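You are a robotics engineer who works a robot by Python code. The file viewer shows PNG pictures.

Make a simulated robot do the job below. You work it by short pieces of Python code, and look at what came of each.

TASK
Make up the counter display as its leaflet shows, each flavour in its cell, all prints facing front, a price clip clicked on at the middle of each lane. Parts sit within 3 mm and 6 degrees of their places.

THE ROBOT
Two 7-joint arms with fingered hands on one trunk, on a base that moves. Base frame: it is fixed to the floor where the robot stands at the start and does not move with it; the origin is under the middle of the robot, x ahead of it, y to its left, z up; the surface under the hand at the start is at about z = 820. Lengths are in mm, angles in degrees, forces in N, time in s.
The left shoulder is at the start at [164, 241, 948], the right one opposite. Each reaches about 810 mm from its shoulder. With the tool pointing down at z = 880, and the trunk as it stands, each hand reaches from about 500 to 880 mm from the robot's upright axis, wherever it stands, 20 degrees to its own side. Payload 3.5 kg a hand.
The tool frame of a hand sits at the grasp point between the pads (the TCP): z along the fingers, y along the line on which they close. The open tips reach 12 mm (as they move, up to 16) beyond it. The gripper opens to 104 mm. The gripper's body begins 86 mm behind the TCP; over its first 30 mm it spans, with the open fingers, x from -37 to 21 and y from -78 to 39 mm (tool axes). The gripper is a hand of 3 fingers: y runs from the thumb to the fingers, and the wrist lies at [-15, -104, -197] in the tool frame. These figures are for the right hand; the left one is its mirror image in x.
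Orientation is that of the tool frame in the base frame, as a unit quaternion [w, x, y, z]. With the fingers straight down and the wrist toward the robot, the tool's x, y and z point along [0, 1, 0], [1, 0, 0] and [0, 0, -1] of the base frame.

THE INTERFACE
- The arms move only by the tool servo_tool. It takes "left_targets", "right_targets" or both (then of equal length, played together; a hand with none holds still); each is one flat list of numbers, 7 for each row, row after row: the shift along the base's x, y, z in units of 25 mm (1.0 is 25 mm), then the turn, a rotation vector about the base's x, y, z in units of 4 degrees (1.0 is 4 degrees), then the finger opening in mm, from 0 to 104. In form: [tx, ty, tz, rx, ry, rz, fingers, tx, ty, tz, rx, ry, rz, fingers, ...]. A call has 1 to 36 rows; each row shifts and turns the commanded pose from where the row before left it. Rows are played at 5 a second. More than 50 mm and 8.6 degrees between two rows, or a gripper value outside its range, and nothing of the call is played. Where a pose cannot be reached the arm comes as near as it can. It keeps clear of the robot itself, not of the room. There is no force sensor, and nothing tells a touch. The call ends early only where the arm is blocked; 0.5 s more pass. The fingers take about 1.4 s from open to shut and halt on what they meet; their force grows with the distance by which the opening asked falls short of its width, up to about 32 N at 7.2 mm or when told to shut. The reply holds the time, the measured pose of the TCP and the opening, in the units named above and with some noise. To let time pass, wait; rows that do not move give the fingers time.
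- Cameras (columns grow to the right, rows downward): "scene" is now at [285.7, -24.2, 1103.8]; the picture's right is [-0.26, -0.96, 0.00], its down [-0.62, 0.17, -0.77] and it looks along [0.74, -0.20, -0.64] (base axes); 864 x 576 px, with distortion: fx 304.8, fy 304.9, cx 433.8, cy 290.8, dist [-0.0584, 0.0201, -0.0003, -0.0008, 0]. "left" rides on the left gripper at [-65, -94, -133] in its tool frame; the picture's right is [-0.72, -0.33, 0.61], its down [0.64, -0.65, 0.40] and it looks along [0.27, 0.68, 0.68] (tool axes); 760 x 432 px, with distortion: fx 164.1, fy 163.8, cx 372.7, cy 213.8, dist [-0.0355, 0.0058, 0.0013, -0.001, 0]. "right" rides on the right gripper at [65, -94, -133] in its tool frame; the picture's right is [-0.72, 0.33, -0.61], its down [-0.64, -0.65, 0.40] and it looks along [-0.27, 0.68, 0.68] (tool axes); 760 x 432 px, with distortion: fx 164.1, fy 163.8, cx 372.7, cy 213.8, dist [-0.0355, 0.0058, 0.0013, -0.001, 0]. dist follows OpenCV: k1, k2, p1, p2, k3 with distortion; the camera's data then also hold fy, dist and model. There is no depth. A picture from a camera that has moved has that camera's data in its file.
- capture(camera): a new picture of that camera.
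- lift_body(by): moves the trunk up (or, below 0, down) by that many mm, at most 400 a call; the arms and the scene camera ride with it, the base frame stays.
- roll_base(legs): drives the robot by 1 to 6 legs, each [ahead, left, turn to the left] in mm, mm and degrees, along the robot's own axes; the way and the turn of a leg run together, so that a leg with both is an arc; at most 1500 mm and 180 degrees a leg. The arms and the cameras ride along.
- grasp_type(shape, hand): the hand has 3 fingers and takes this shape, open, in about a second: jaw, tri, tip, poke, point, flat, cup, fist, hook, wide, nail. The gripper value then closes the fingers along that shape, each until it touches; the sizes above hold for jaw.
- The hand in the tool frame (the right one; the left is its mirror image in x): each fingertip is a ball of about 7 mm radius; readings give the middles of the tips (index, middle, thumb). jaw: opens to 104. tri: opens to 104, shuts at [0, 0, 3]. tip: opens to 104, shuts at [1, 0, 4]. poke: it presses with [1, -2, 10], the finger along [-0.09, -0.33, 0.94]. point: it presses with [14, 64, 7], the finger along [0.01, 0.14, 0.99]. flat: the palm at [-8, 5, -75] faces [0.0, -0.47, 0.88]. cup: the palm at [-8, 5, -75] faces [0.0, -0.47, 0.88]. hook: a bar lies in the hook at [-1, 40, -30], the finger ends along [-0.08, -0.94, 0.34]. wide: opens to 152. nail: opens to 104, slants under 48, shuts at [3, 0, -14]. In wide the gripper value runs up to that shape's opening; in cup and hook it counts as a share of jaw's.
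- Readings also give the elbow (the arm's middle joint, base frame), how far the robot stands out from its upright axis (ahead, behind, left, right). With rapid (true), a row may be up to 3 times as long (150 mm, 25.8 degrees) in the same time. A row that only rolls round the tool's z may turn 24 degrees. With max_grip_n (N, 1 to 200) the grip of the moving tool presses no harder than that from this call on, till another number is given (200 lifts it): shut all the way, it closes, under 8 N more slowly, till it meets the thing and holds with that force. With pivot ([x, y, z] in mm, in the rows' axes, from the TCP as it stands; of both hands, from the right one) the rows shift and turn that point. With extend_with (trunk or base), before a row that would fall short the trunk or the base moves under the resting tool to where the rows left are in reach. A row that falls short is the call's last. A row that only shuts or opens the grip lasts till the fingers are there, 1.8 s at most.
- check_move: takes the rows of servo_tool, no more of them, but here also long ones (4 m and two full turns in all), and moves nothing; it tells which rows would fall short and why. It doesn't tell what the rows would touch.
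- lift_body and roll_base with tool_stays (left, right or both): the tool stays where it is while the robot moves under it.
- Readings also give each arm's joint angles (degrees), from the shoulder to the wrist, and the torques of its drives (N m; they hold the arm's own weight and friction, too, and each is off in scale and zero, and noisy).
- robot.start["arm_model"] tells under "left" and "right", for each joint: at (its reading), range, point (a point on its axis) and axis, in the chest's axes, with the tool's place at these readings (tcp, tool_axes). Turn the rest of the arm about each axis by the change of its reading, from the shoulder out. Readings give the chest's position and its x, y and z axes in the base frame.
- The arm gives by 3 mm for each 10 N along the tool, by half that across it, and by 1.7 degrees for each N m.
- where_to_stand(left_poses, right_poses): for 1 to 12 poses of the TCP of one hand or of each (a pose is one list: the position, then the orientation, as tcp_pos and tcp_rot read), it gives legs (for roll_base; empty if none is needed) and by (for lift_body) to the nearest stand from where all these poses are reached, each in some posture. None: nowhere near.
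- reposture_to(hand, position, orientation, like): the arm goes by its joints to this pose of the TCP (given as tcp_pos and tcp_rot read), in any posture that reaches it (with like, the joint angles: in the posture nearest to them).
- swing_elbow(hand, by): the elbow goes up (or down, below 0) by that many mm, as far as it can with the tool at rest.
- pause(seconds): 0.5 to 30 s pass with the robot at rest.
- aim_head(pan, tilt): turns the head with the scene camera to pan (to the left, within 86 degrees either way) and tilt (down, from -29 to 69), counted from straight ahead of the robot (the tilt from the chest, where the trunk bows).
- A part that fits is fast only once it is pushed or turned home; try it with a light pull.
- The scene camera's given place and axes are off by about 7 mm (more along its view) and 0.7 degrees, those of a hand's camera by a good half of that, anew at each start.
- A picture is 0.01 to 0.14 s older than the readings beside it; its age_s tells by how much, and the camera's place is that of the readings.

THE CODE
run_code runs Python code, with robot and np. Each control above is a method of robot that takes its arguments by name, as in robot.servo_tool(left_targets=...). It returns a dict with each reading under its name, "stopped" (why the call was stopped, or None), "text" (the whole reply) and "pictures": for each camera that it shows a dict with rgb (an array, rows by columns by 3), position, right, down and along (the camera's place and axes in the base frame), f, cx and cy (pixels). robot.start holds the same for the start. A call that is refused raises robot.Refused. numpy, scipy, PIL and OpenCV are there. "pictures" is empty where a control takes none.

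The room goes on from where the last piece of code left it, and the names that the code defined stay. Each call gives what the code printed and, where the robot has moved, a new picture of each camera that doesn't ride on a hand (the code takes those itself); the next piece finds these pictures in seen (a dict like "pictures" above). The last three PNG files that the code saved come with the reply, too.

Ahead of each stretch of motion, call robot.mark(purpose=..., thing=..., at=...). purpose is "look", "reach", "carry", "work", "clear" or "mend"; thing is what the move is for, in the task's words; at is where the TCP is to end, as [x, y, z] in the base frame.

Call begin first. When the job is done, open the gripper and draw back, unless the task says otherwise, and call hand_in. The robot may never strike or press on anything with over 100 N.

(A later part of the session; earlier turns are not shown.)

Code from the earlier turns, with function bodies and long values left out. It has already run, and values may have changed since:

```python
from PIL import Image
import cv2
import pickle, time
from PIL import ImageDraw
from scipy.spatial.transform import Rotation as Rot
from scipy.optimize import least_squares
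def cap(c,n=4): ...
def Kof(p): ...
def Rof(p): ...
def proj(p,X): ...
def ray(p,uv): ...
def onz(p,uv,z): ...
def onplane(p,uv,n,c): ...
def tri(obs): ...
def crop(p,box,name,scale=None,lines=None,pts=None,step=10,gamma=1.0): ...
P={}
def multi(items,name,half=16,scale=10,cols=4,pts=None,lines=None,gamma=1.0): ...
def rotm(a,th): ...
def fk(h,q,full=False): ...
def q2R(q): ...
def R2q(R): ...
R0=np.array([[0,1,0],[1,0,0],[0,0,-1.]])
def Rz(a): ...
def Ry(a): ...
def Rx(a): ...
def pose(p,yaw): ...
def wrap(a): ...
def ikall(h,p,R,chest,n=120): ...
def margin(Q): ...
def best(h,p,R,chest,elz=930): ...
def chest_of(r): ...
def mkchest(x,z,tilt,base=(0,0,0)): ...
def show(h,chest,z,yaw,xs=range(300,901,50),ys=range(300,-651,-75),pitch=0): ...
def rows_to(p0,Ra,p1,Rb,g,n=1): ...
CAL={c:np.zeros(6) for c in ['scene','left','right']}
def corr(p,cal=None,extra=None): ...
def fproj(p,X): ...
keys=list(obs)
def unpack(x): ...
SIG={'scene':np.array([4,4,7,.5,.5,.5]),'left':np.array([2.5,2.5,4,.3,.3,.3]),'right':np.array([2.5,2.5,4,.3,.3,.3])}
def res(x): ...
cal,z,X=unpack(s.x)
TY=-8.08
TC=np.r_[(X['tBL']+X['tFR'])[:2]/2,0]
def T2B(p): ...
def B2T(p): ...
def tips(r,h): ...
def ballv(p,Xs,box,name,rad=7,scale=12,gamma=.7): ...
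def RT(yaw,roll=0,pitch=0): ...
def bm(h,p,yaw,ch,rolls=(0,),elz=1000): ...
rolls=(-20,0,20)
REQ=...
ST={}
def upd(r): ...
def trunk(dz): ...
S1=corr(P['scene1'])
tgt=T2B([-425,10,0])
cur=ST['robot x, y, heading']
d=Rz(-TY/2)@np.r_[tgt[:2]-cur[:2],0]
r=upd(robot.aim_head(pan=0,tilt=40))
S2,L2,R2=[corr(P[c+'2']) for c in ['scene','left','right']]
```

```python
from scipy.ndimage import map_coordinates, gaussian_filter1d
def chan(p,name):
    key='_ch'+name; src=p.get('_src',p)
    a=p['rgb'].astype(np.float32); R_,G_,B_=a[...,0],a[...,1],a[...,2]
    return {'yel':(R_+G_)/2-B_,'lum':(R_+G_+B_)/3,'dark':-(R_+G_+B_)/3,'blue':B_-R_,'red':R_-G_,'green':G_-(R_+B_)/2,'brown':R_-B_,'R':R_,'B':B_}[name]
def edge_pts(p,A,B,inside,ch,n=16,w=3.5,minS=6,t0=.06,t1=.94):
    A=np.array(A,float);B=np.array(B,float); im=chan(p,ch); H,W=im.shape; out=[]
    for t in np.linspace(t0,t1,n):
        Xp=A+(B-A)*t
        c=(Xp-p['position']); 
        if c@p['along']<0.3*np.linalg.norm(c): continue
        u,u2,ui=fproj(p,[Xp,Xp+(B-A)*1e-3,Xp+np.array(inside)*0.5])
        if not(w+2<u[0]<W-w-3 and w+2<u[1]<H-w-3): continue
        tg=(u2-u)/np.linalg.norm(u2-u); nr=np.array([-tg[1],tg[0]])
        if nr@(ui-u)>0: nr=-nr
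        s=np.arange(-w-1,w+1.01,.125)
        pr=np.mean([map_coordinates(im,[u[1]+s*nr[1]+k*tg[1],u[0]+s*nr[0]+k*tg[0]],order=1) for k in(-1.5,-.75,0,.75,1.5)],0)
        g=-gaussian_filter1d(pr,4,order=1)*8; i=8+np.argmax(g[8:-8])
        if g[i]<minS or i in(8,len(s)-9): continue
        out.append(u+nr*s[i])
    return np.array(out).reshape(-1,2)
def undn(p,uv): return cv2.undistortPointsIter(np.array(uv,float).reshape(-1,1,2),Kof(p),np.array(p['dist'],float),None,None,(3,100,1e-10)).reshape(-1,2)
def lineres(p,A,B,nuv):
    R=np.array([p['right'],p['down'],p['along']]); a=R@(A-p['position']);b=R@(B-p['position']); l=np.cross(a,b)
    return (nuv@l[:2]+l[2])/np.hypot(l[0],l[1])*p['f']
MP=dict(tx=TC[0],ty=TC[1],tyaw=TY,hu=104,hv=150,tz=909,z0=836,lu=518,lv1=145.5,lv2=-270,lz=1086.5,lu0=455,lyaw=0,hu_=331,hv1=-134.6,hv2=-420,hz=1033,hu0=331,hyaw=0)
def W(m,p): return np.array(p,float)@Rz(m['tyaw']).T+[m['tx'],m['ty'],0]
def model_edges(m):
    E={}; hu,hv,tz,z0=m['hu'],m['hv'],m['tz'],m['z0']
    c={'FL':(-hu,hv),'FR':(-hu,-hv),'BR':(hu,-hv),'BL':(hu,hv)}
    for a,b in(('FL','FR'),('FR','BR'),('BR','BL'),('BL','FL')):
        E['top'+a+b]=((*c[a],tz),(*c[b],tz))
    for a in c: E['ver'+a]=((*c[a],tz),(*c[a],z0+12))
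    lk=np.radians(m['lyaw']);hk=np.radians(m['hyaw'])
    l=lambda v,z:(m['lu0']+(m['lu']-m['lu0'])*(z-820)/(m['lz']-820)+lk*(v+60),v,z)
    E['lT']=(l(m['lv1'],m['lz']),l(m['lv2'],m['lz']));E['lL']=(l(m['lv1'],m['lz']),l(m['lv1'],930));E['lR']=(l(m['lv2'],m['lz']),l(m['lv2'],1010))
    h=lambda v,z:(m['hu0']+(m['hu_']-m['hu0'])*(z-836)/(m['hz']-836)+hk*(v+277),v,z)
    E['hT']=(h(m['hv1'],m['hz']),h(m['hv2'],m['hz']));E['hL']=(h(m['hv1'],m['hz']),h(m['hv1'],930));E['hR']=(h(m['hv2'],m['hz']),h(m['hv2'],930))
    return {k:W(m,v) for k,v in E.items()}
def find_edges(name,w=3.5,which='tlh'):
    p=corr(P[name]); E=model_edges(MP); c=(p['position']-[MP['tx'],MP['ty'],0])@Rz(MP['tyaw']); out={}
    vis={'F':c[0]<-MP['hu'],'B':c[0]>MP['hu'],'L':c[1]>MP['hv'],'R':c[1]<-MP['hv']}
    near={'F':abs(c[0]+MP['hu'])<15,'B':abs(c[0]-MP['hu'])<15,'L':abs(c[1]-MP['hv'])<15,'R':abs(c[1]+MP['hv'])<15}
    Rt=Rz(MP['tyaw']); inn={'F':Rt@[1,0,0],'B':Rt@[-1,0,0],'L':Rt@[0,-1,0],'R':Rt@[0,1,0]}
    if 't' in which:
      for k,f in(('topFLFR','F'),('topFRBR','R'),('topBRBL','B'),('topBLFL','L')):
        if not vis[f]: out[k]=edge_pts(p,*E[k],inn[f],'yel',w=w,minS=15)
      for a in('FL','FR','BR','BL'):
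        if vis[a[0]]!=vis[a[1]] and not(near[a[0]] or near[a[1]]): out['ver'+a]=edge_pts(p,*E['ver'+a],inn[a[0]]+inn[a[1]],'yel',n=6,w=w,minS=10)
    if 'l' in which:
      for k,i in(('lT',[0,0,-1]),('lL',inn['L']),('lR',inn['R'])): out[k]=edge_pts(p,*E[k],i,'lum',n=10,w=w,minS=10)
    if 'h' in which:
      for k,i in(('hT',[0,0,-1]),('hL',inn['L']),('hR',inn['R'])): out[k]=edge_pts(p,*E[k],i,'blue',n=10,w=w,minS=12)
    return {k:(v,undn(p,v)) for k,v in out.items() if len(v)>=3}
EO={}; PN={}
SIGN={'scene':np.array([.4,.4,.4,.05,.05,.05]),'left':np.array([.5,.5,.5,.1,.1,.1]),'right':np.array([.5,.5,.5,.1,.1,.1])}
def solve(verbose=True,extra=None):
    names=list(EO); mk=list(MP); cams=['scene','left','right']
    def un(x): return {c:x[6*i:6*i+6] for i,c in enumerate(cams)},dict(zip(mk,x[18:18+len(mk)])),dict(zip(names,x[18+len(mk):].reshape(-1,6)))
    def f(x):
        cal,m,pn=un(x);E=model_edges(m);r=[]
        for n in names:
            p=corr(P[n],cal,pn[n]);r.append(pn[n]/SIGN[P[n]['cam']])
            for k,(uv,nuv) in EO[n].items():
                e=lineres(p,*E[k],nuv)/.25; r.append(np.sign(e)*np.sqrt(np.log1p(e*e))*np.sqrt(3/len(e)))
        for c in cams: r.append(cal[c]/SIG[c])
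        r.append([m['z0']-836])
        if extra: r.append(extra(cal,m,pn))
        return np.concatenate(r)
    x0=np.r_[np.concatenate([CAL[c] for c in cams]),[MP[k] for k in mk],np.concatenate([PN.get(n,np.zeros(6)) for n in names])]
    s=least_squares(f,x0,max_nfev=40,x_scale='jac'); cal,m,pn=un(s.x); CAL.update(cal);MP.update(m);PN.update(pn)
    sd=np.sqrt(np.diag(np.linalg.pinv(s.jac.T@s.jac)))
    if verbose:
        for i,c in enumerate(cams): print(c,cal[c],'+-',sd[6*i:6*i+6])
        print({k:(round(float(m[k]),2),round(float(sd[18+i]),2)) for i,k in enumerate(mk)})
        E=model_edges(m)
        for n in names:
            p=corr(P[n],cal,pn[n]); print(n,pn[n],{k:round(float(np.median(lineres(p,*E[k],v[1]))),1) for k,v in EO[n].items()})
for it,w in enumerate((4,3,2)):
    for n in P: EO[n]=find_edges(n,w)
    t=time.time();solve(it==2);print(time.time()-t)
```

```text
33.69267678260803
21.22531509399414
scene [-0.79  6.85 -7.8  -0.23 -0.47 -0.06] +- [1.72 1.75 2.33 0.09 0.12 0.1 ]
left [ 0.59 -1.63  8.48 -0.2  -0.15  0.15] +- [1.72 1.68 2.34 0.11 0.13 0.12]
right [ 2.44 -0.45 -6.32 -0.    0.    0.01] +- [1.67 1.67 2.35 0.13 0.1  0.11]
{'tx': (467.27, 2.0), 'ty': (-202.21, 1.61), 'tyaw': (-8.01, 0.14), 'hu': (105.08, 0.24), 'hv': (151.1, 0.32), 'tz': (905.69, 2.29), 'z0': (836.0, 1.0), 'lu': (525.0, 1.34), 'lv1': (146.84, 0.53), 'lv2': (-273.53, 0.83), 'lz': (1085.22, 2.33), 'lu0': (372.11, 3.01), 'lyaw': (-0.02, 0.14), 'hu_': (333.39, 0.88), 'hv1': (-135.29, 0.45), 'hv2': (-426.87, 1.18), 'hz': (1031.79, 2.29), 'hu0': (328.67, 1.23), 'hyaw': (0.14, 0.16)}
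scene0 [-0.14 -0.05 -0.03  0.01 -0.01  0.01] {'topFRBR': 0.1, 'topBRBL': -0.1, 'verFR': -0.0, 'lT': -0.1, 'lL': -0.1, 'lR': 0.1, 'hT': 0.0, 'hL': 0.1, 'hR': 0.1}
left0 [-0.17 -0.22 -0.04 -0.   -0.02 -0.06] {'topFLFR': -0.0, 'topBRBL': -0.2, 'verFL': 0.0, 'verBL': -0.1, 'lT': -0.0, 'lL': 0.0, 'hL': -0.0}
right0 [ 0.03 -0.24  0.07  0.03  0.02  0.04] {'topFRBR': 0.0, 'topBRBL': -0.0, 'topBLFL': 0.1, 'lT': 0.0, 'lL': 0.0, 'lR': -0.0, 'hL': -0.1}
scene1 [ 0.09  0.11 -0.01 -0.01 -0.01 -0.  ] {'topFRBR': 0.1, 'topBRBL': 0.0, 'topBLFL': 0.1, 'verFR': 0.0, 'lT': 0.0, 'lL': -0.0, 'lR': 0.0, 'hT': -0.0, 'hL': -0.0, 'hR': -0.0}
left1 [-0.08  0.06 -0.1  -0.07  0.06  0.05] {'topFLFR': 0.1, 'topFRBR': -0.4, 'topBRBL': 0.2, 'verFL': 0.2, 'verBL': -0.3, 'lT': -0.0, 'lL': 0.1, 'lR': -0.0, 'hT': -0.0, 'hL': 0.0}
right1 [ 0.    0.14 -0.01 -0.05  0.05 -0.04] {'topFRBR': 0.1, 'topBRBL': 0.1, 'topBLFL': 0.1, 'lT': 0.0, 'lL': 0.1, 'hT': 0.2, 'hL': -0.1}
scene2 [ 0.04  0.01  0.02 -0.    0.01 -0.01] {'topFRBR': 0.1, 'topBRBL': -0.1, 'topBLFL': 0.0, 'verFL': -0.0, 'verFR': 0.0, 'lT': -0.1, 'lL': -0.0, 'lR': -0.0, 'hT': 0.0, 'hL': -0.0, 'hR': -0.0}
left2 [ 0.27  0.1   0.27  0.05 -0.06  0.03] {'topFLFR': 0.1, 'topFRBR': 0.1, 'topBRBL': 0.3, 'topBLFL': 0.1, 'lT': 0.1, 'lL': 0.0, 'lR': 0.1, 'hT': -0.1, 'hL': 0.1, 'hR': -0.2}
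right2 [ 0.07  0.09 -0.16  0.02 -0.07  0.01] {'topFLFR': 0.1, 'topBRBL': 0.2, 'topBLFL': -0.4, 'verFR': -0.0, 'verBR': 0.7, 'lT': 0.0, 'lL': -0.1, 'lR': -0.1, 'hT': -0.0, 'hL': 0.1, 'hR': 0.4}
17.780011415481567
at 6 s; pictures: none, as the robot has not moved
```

```python
def setT():
    global TY,TC
    TY=MP['tyaw'];TC=np.array([MP['tx'],MP['ty'],0])
setT()
def toT(p):
    # picture with its pose expressed in the tray frame, calibration applied
    q=corr(p); q['position']=B2T(q['position'])
    for k in('right','down','along'): q[k]=q[k]@Rz(TY)
    return q
def meas(h): return B2T(ST[h+'_tcp_pos']),Rz(-TY)@q2R(ST[h+'_tcp_rot'])
def ypr(R): return Rot.from_matrix(R@R0.T).as_euler('ZXY',degrees=True)
def path(p0,Ra,g0,wps,wmax=7.5,acc=14):
    # wps: (pos,R,grip,speed mm/row,blend radius)
    Ps=[np.array(p0,float)]+[np.array(w[0],float) for w in wps]; Rs=[Ra]+[w[1] for w in wps]; G=[g0]+[w[2] for w in wps]
    n=len(wps); rv=[Rot.from_matrix(Rs[i+1]@Rs[i].T).as_rotvec() for i in range(n)]
    Ls=[max(np.linalg.norm(Ps[i+1]-Ps[i]),np.degrees(np.linalg.norm(rv[i]))*2,1e-3) for i in range(n)]
    cum=np.r_[0,np.cumsum(Ls)]; s=np.linspace(0,cum[-1],600)
    bl=[0]+[min(wps[i][4] if len(wps[i])>4 else 0,Ls[i]*.5 if i>0 else Ls[i]*.9,Ls[i+1]*.5 if i<n-2 else Ls[i+1]*.9) for i in range(n-1)]+[0]
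    def ramp(x,b): return np.maximum(x,0) if b<1e-6 else np.where(x<-b,0,np.where(x>b,x,(x+b)**2/(4*b)))
    F=np.array([(ramp(s-cum[i],bl[i])-ramp(s-cum[i+1],bl[i+1]))/Ls[i] for i in range(n)]).T
    def ev(f):
        p=Ps[0]+sum(f[i]*(Ps[i+1]-Ps[i]) for i in range(n)); R=Ra
        for i in range(n): R=Rot.from_rotvec(rv[i]*f[i]).as_matrix()@R
        return p,R,g0+sum(f[i]*(G[i+1]-G[i]) for i in range(n))
    dF=np.diff(F,axis=0); dp=np.linalg.norm(dF@np.diff(Ps,axis=0),axis=1); dr=np.degrees(np.abs(dF)@np.linalg.norm(rv,axis=1))
    seg=np.clip(np.searchsorted(cum,(s[1:]+s[:-1])/2)-1,0,n-1); ds=s[1]-s[0]
    dg=np.abs(dF@np.diff(G))
    v=ds/np.maximum.reduce([dp/np.array([w[3] for w in wps])[seg],dr/wmax,dg/14,np.full(len(dp),ds/48)])
    v[0]=min(v[0],acc*.5);v[-1]=min(v[-1],acc*.4)
    for i in range(1,len(v)): v[i]=min(v[i],np.sqrt(v[i-1]**2+2*acc*ds))
    for i in range(len(v)-2,-1,-1): v[i]=min(v[i],np.sqrt(v[i+1]**2+2*acc*ds))
    t=np.r_[0,np.cumsum(ds/v)]; N=max(1,int(np.ceil(t[-1]))); tt=np.linspace(0,t[-1],N+1)[1:]
    return [ev([np.interp(x,t,F[:,i]) for i in range(n)]) for x in tt]
def torows(p,R,poses):
    rows=[];Rt=Rz(TY)
    for p1,R1,g in poses:
        rows.append([float(x) for x in np.r_[Rt@(p1-p)/25,Rt@Rot.from_matrix(R1@R.T).as_rotvec(degrees=True)/4,np.clip(g,0,104)]]); p,R=p1,R1
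    return rows
GR={'left':104,'right':104}; CMD={}
def status(h):
    p,R=meas(h); print(h,'T',p,'ypr',ypr(R),'w',ST[h+'_gripper_width'],'q',np.round(ST[h+'_joint angles']),'elb',B2T(ST[h+'_elbow']).round(),'t',ST['clock'])
def plan(h,wps,frm=None,**k):
    p,R=frm if frm is not None else meas(h)
    return torows(p,R,path(p,R,GR[h],wps,**k))
def check(h,wps,frm=None,**k):
    rows=plan(h,wps,frm,**k)
    if len(rows)>36:
        p,R=frm if frm is not None else meas(h); ps=path(p,R,GR[h],wps,**k); ps=ps[::-1][::int(np.ceil(len(ps)/36))][::-1]; rows=torows(p,R,ps)
    r=robot.check_move(**{h+'_targets':sum(rows,[])}); print(len(rows),'rows:',r['text'].split('\n')[0]); return 'every row is in reach' in r['text']
def mark(purpose,thing,at): robot.mark(purpose=purpose,thing=thing,at=[round(float(x),1) for x in T2B(at)])
def go(h,wps,frm=None,grip_n=None,quiet=False,**k):
    rows=plan(h,wps,frm,**k); ex={} if grip_n is None else {'max_grip_n':grip_n}
    for i in range(0,len(rows),36):
        r=upd(robot.servo_tool(**{h+'_targets':sum(rows[i:i+36],[])},**ex))
        if r['stopped']: print(r['text']); raise RuntimeError('stopped')
    GR[h]=wps[-1][2]; CMD[h]=(np.array(wps[-1][0],float),wps[-1][1])
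    if not quiet: status(h)
    return r
def grip(h,g,n=None):
    ex={} if n is None else {'max_grip_n':n}
    r=upd(robot.servo_tool(**{h+'_targets':[0,0,0,0,0,0,g]},**ex)); GR[h]=g; status(h); print('  tips',ST[h+'_fingertips']); return r
status('left');status('right')
S0T=toT(P['scene0']);R0T=toT(P['right0']);L0T=toT(P['left0']);S2T=toT(P['scene2']);L2T=toT(P['left2']);R2T=toT(P['right2']);S1T=toT(P['scene1'])
def ortho(p,o,ax,ay,w,h,name=None,sc=5,gamma=1.0,step=10):
    # rectify the plane o + a*ax + b*ay ; a in w=(a0,a1) to the right, b in h=(b0,b1) upward
    a=np.arange(w[0],w[1],np.sign(w[1]-w[0])/sc);b=np.arange(h[1],h[0],-np.sign(h[1]-h[0])/sc);A,B=np.meshgrid(a,b)
    uv=fproj(p,np.array(o,float)+A.reshape(-1,1)*np.array(ax,float)+B.reshape(-1,1)*np.array(ay,float)).astype(np.float32)
    im=cv2.remap(p['rgb'],uv[:,0].reshape(A.shape),uv[:,1].reshape(A.shape),cv2.INTER_CUBIC)
    if gamma!=1: im=(255*(im/255.)**gamma).astype(np.uint8)
    im=Image.fromarray(im);d=ImageDraw.Draw(im)
    for x in range(int(np.ceil(min(w)/step))*step,int(max(w)),step):
        X_=abs(x-w[0])*sc;d.line([(X_,0),(X_,7)],fill=(0,255,255));d.line([(X_,im.size[1]-7),(X_,im.size[1])],fill=(0,255,255));d.text((X_+2,6),str(x),fill=(0,255,255))
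    for y in range(int(np.ceil(min(h)/step))*step,int(max(h)),step):
        Y_=abs(h[1]-y)*sc;d.line([(0,Y_),(7,Y_)],fill=(0,255,255));d.text((9,Y_-5),str(y),fill=(0,255,255))
    if name: im.save(name)
    return im
def stack(ims,name,horiz=False):
    if horiz:
        im=Image.new('RGB',(sum(i.size[0]+4 for i in ims),max(i.size[1] for i in ims)));x=0
        for i in ims: im.paste(i,(x,0));x+=i.size[0]+4
    else:
        im=Image.new('RGB',(max(i.size[0] for i in ims),sum(i.size[1]+4 for i in ims)));y=0
        for i in ims: im.paste(i,(0,y));y+=i.size[1]+4
    if name: im.save(name)
    return im
stack([ortho(S0T,(0,-147,0),(1,0,0),(0,0,1),(-115,115),(865,915),sc=6),ortho(R0T,(0,147,0),(1,0,0),(0,0,1),(-115,115),(865,915),sc=6),ortho(L2T,(0,-147,0),(1,0,0),(0,0,1),(-115,115),(865,915),sc=6)],'a.png')
stack([ortho(S2T,(231,0,0),(0,1,0),(0,0,1),(175,-175),(825,915),sc=4,gamma=.7),ortho(S0T,(231,0,0),(0,1,0),(0,0,1),(175,-175),(825,915),sc=4,gamma=.7),ortho(R0T,(159,0,0),(0,1,0),(0,0,1),(175,-175),(825,915),sc=4)],'b.png')
stack([ortho(p,(0,0,900),(0,1,0),(1,0,0),(175,-175),(140,320),sc=3) for p in(S2T,L2T)],'c.png')
```

```text
left T [ 106.62  120.24 1332.2 ] ypr [-0.02  0.06  0.25] w 103.6 q [ 138.   10.  -58.   54.   69. -115.   39.] elb [-100.  278. 1312.] t 5.5
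right T [  14.18 -345.38 1255.2 ] ypr [-0.02  0.08  0.09] w 103.4 q [ 134.   60.  -61.   95.   90. -115.   35.] elb [-199. -481. 1226.] t 5.5
at 6 s; pictures: a.png, b.png, c.png
```

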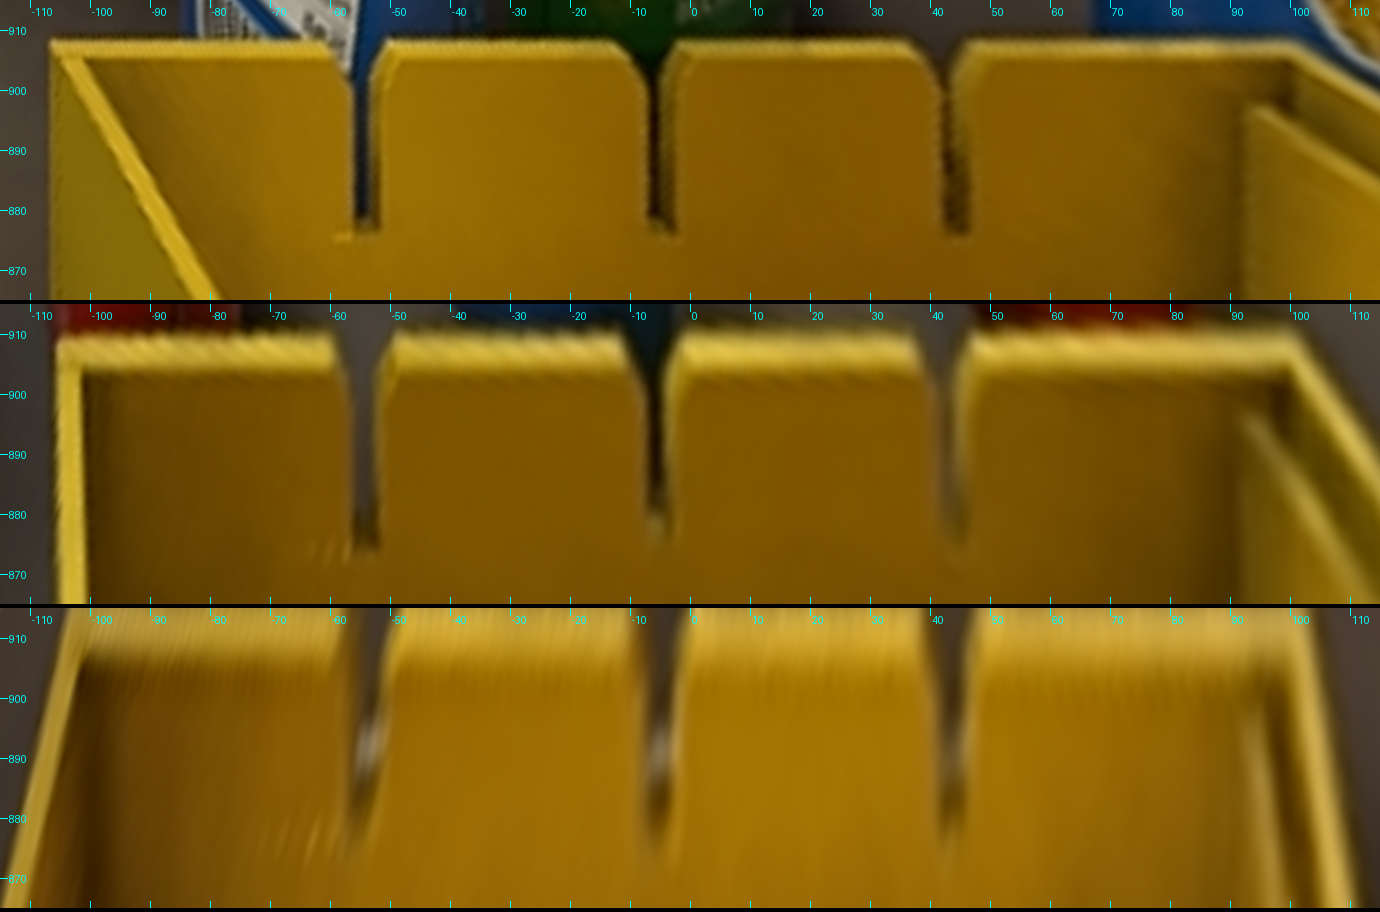

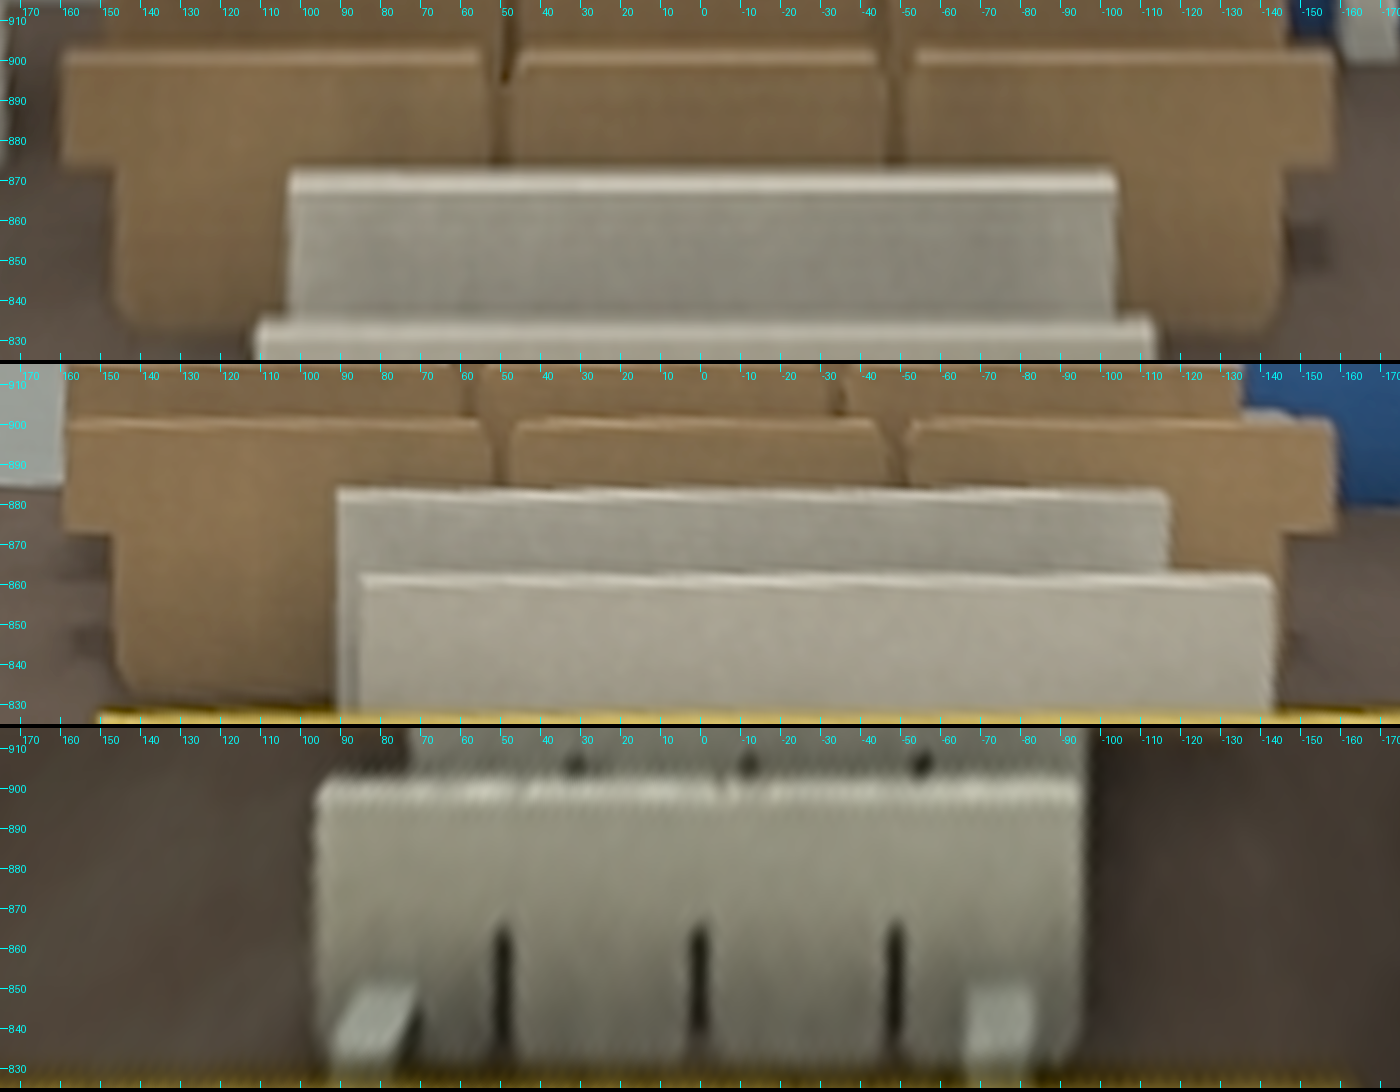

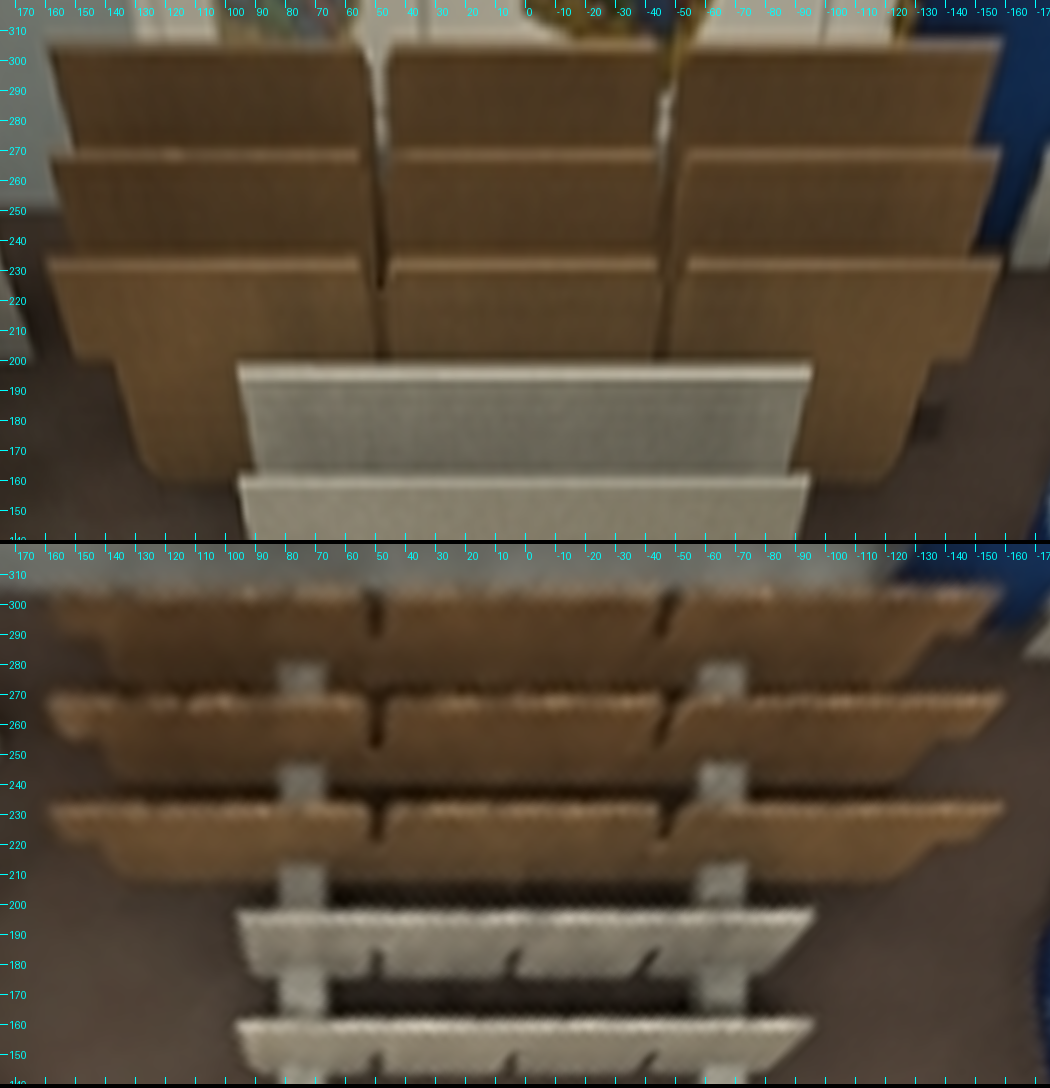

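```python
Rg=RT(0,-8)
wp=[((200,-20,1040),Rg,30,45,80),((232,0.3,930),Rg,22,30)]
ok=check('right',wp+[((232,.3,887),Rg,22,30),((232,.3,975),Rg,22,30),((-54,0,975),Rg,22,45),((-54,0,891),Rg,22,45)])
if ok:
    mark('reach','long divider',(232,.3,930))
    go('right',wp)
    P['right3']=cap('right');P['scene3']=cap('scene')
    crop(P['right3'],(150,60,560,380),'a.png',scale=3,step=20)
    ballv(corr(P['scene3']),tips(ST,'right'),(380,200,520,320),'b.png',scale=8)
    print(ST['right_fingertips'])
```

```text
29 rows: every row is in reach
right T [231.73   1.1  931.1 ] ypr [-0.03 -7.81  0.1 ] w 21.8 q [105.   2. -94.  63.  58. -77.  63.] elb [ -35. -216. 1136.] t 9.2
[[6.1, 15.8, 3.5], [-11.3, 16.9, 3.3], [0.0, -17.0, 1.7]]
at 9 s; pictures: scene, a.png, b.png
```

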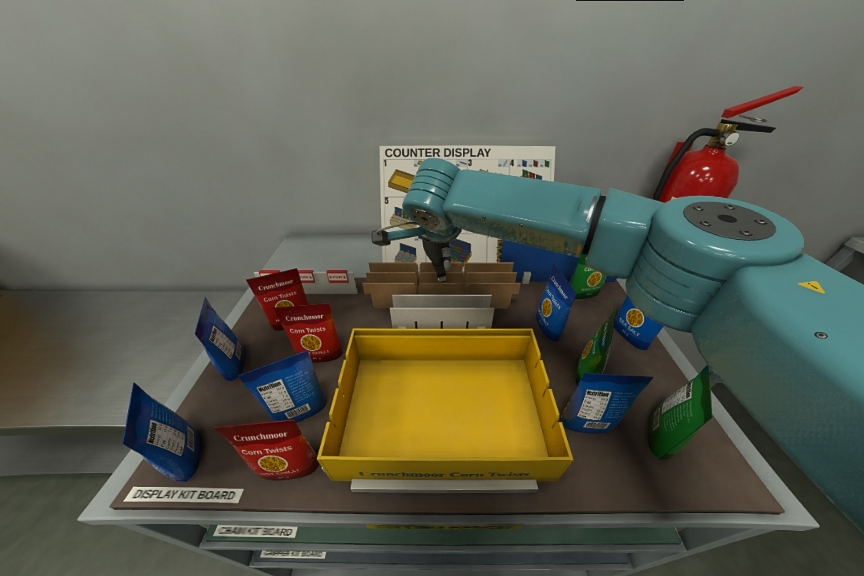

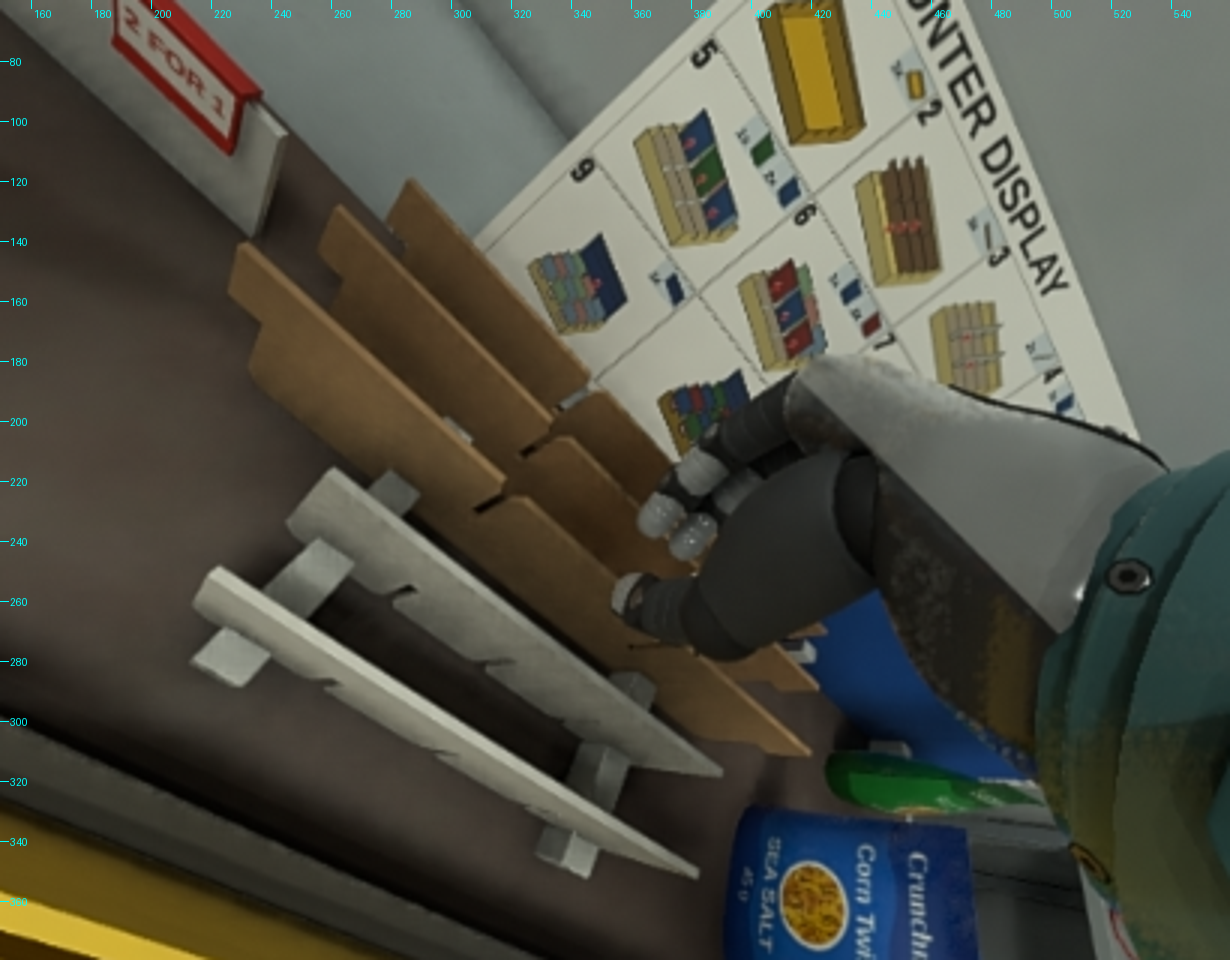

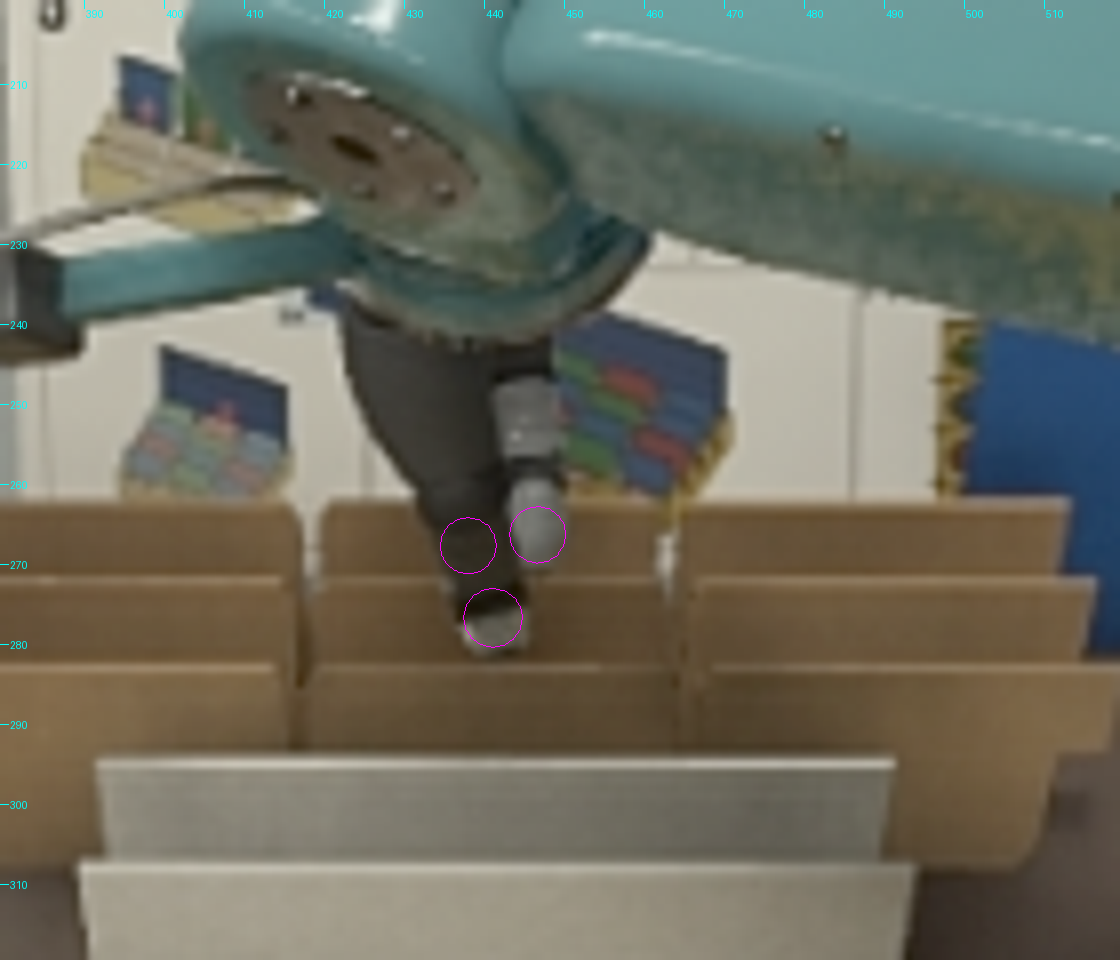

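```python
def longdiv(u,v=0.3,zt=900.5):
    o=[(159,0),(159,-28),(146,-28),(146,-61),(142,-68),(-142,-68),(-146,-61),(-146,-28),(-159,-28),(-159,0),(159,0)]
    return [np.array([(u,v+a,zt+b) for a,b in o])]
def box_top(u0,u1,v0,v1,z): return [np.array([(u0,v0,z),(u1,v0,z),(u1,v1,z),(u0,v1,z),(u0,v0,z)])]
def balls(p,Xs,rad=7):
    ls=[]
    for c in Xs:
        d=c-p['position'];d/=np.linalg.norm(d);a=np.cross(d,[0,0,1.]);a/=np.linalg.norm(a);b=np.cross(d,a)
        ls.append([c+rad*(a*np.cos(t)+b*np.sin(t)) for t in np.linspace(0,2*np.pi,17)])
    return ls
def tipsT(h): return B2T(tips(ST,h))
R3T=toT(P['right3'])
crop(R3T,(200,110,440,360),'a.png',scale=5,lines=longdiv(230.5)+box_top(158,162,96,-95,900.5)+box_top(194,198,96,-95,900.5)+balls(R3T,tipsT('right')),gamma=.7)
stack([ortho(R3T,(0,0,900.5),(0,1,0),(1,0,0),(175,-175),(140,320),sc=4,gamma=.7),ortho(R3T,(230.5,0,0),(0,1,0),(0,0,1),(175,-175),(825,915),sc=4,gamma=.7)],'b.png')
```

```text
at 9 s; pictures: a.png, b.png
```

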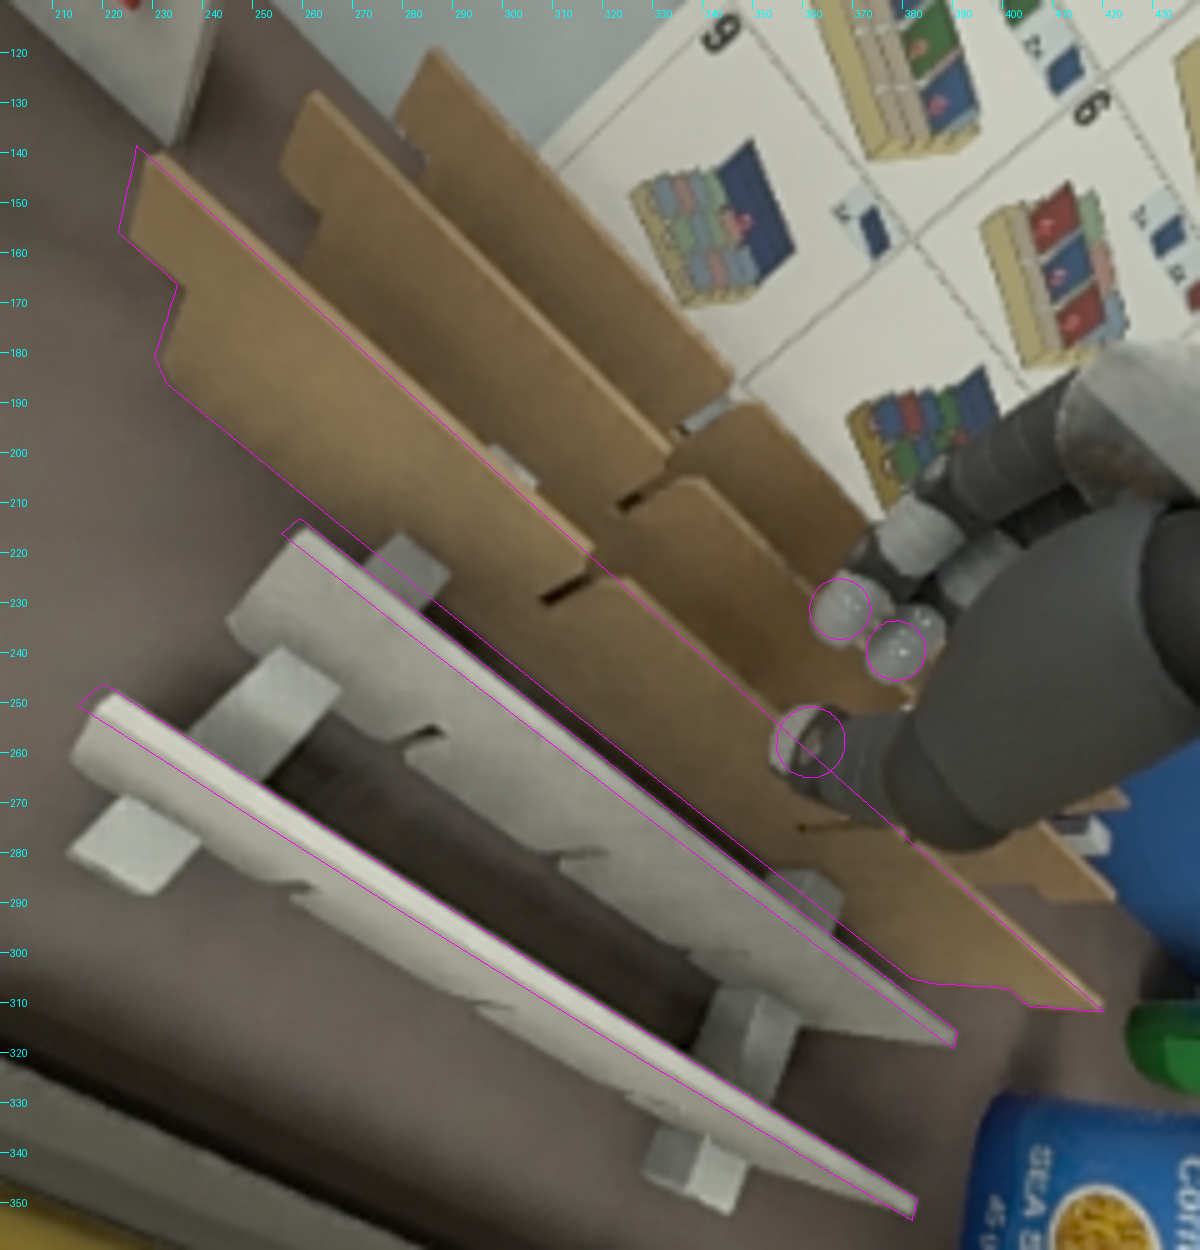

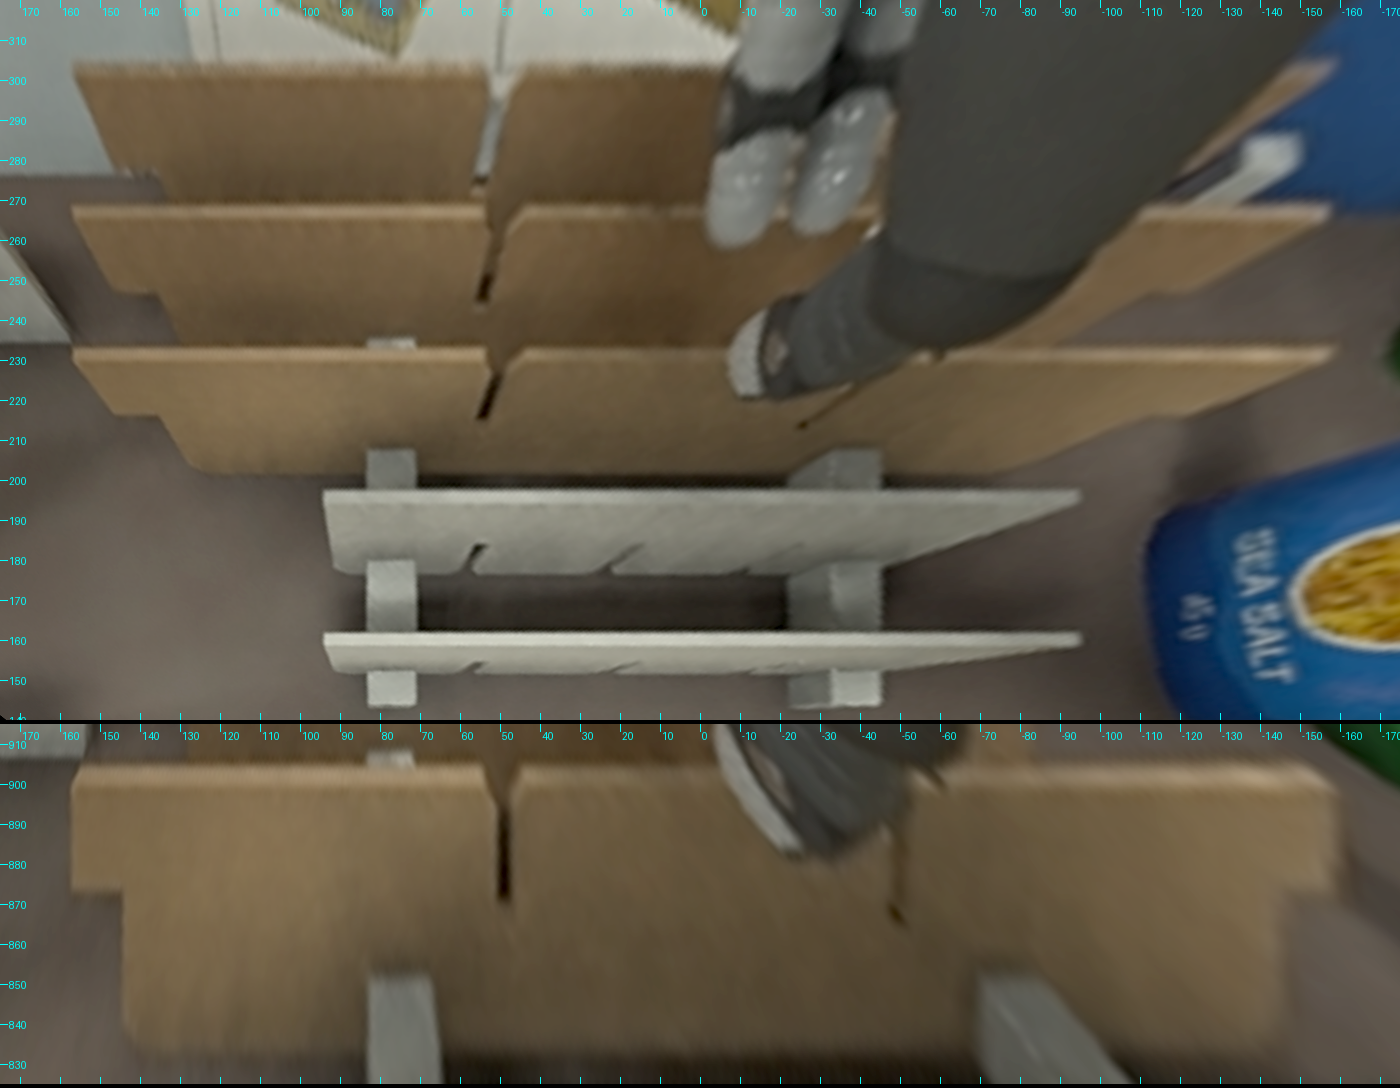

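```python
mark('reach','long divider',(232,-.3,885))
go('right',[((232.2,-.3,885),Rg,20,20)])
grip('right',0)
P['right4']=cap('right');R4T=toT(P['right4'])
crop(R4T,(180,100,460,360),'a.png',scale=4,lines=longdiv(230.5,-.5)+balls(R4T,tipsT('right')),gamma=.7)
stack([ortho(R4T,(0,0,900.5),(0,1,0),(1,0,0),(175,-175),(180,280),sc=4,gamma=.7),ortho(R4T,(230.5,0,0),(0,1,0),(0,0,1),(175,-175),(825,915),sc=4,gamma=.7)],'b.png')
```

```text
right T [230.29   1.3  886.5 ] ypr [ 0.08 -8.34 -0.5 ] w 19.8 q [101.   2. -98.  63.  55. -73.  66.] elb [ -34. -213. 1116.] t 10.3
right T [230.26   2.21 884.1 ] ypr [ 0.45 -8.46  0.09] w 0.2 q [101.   2. -98.  62.  56. -73.  66.] elb [ -35. -212. 1114.] t 12.3
  tips [[5.9, 3.2, 4.0], [-12.7, 4.1, 4.0], [0.9, -8.4, 2.4]]
at 12 s; pictures: scene, a.png, b.png
```

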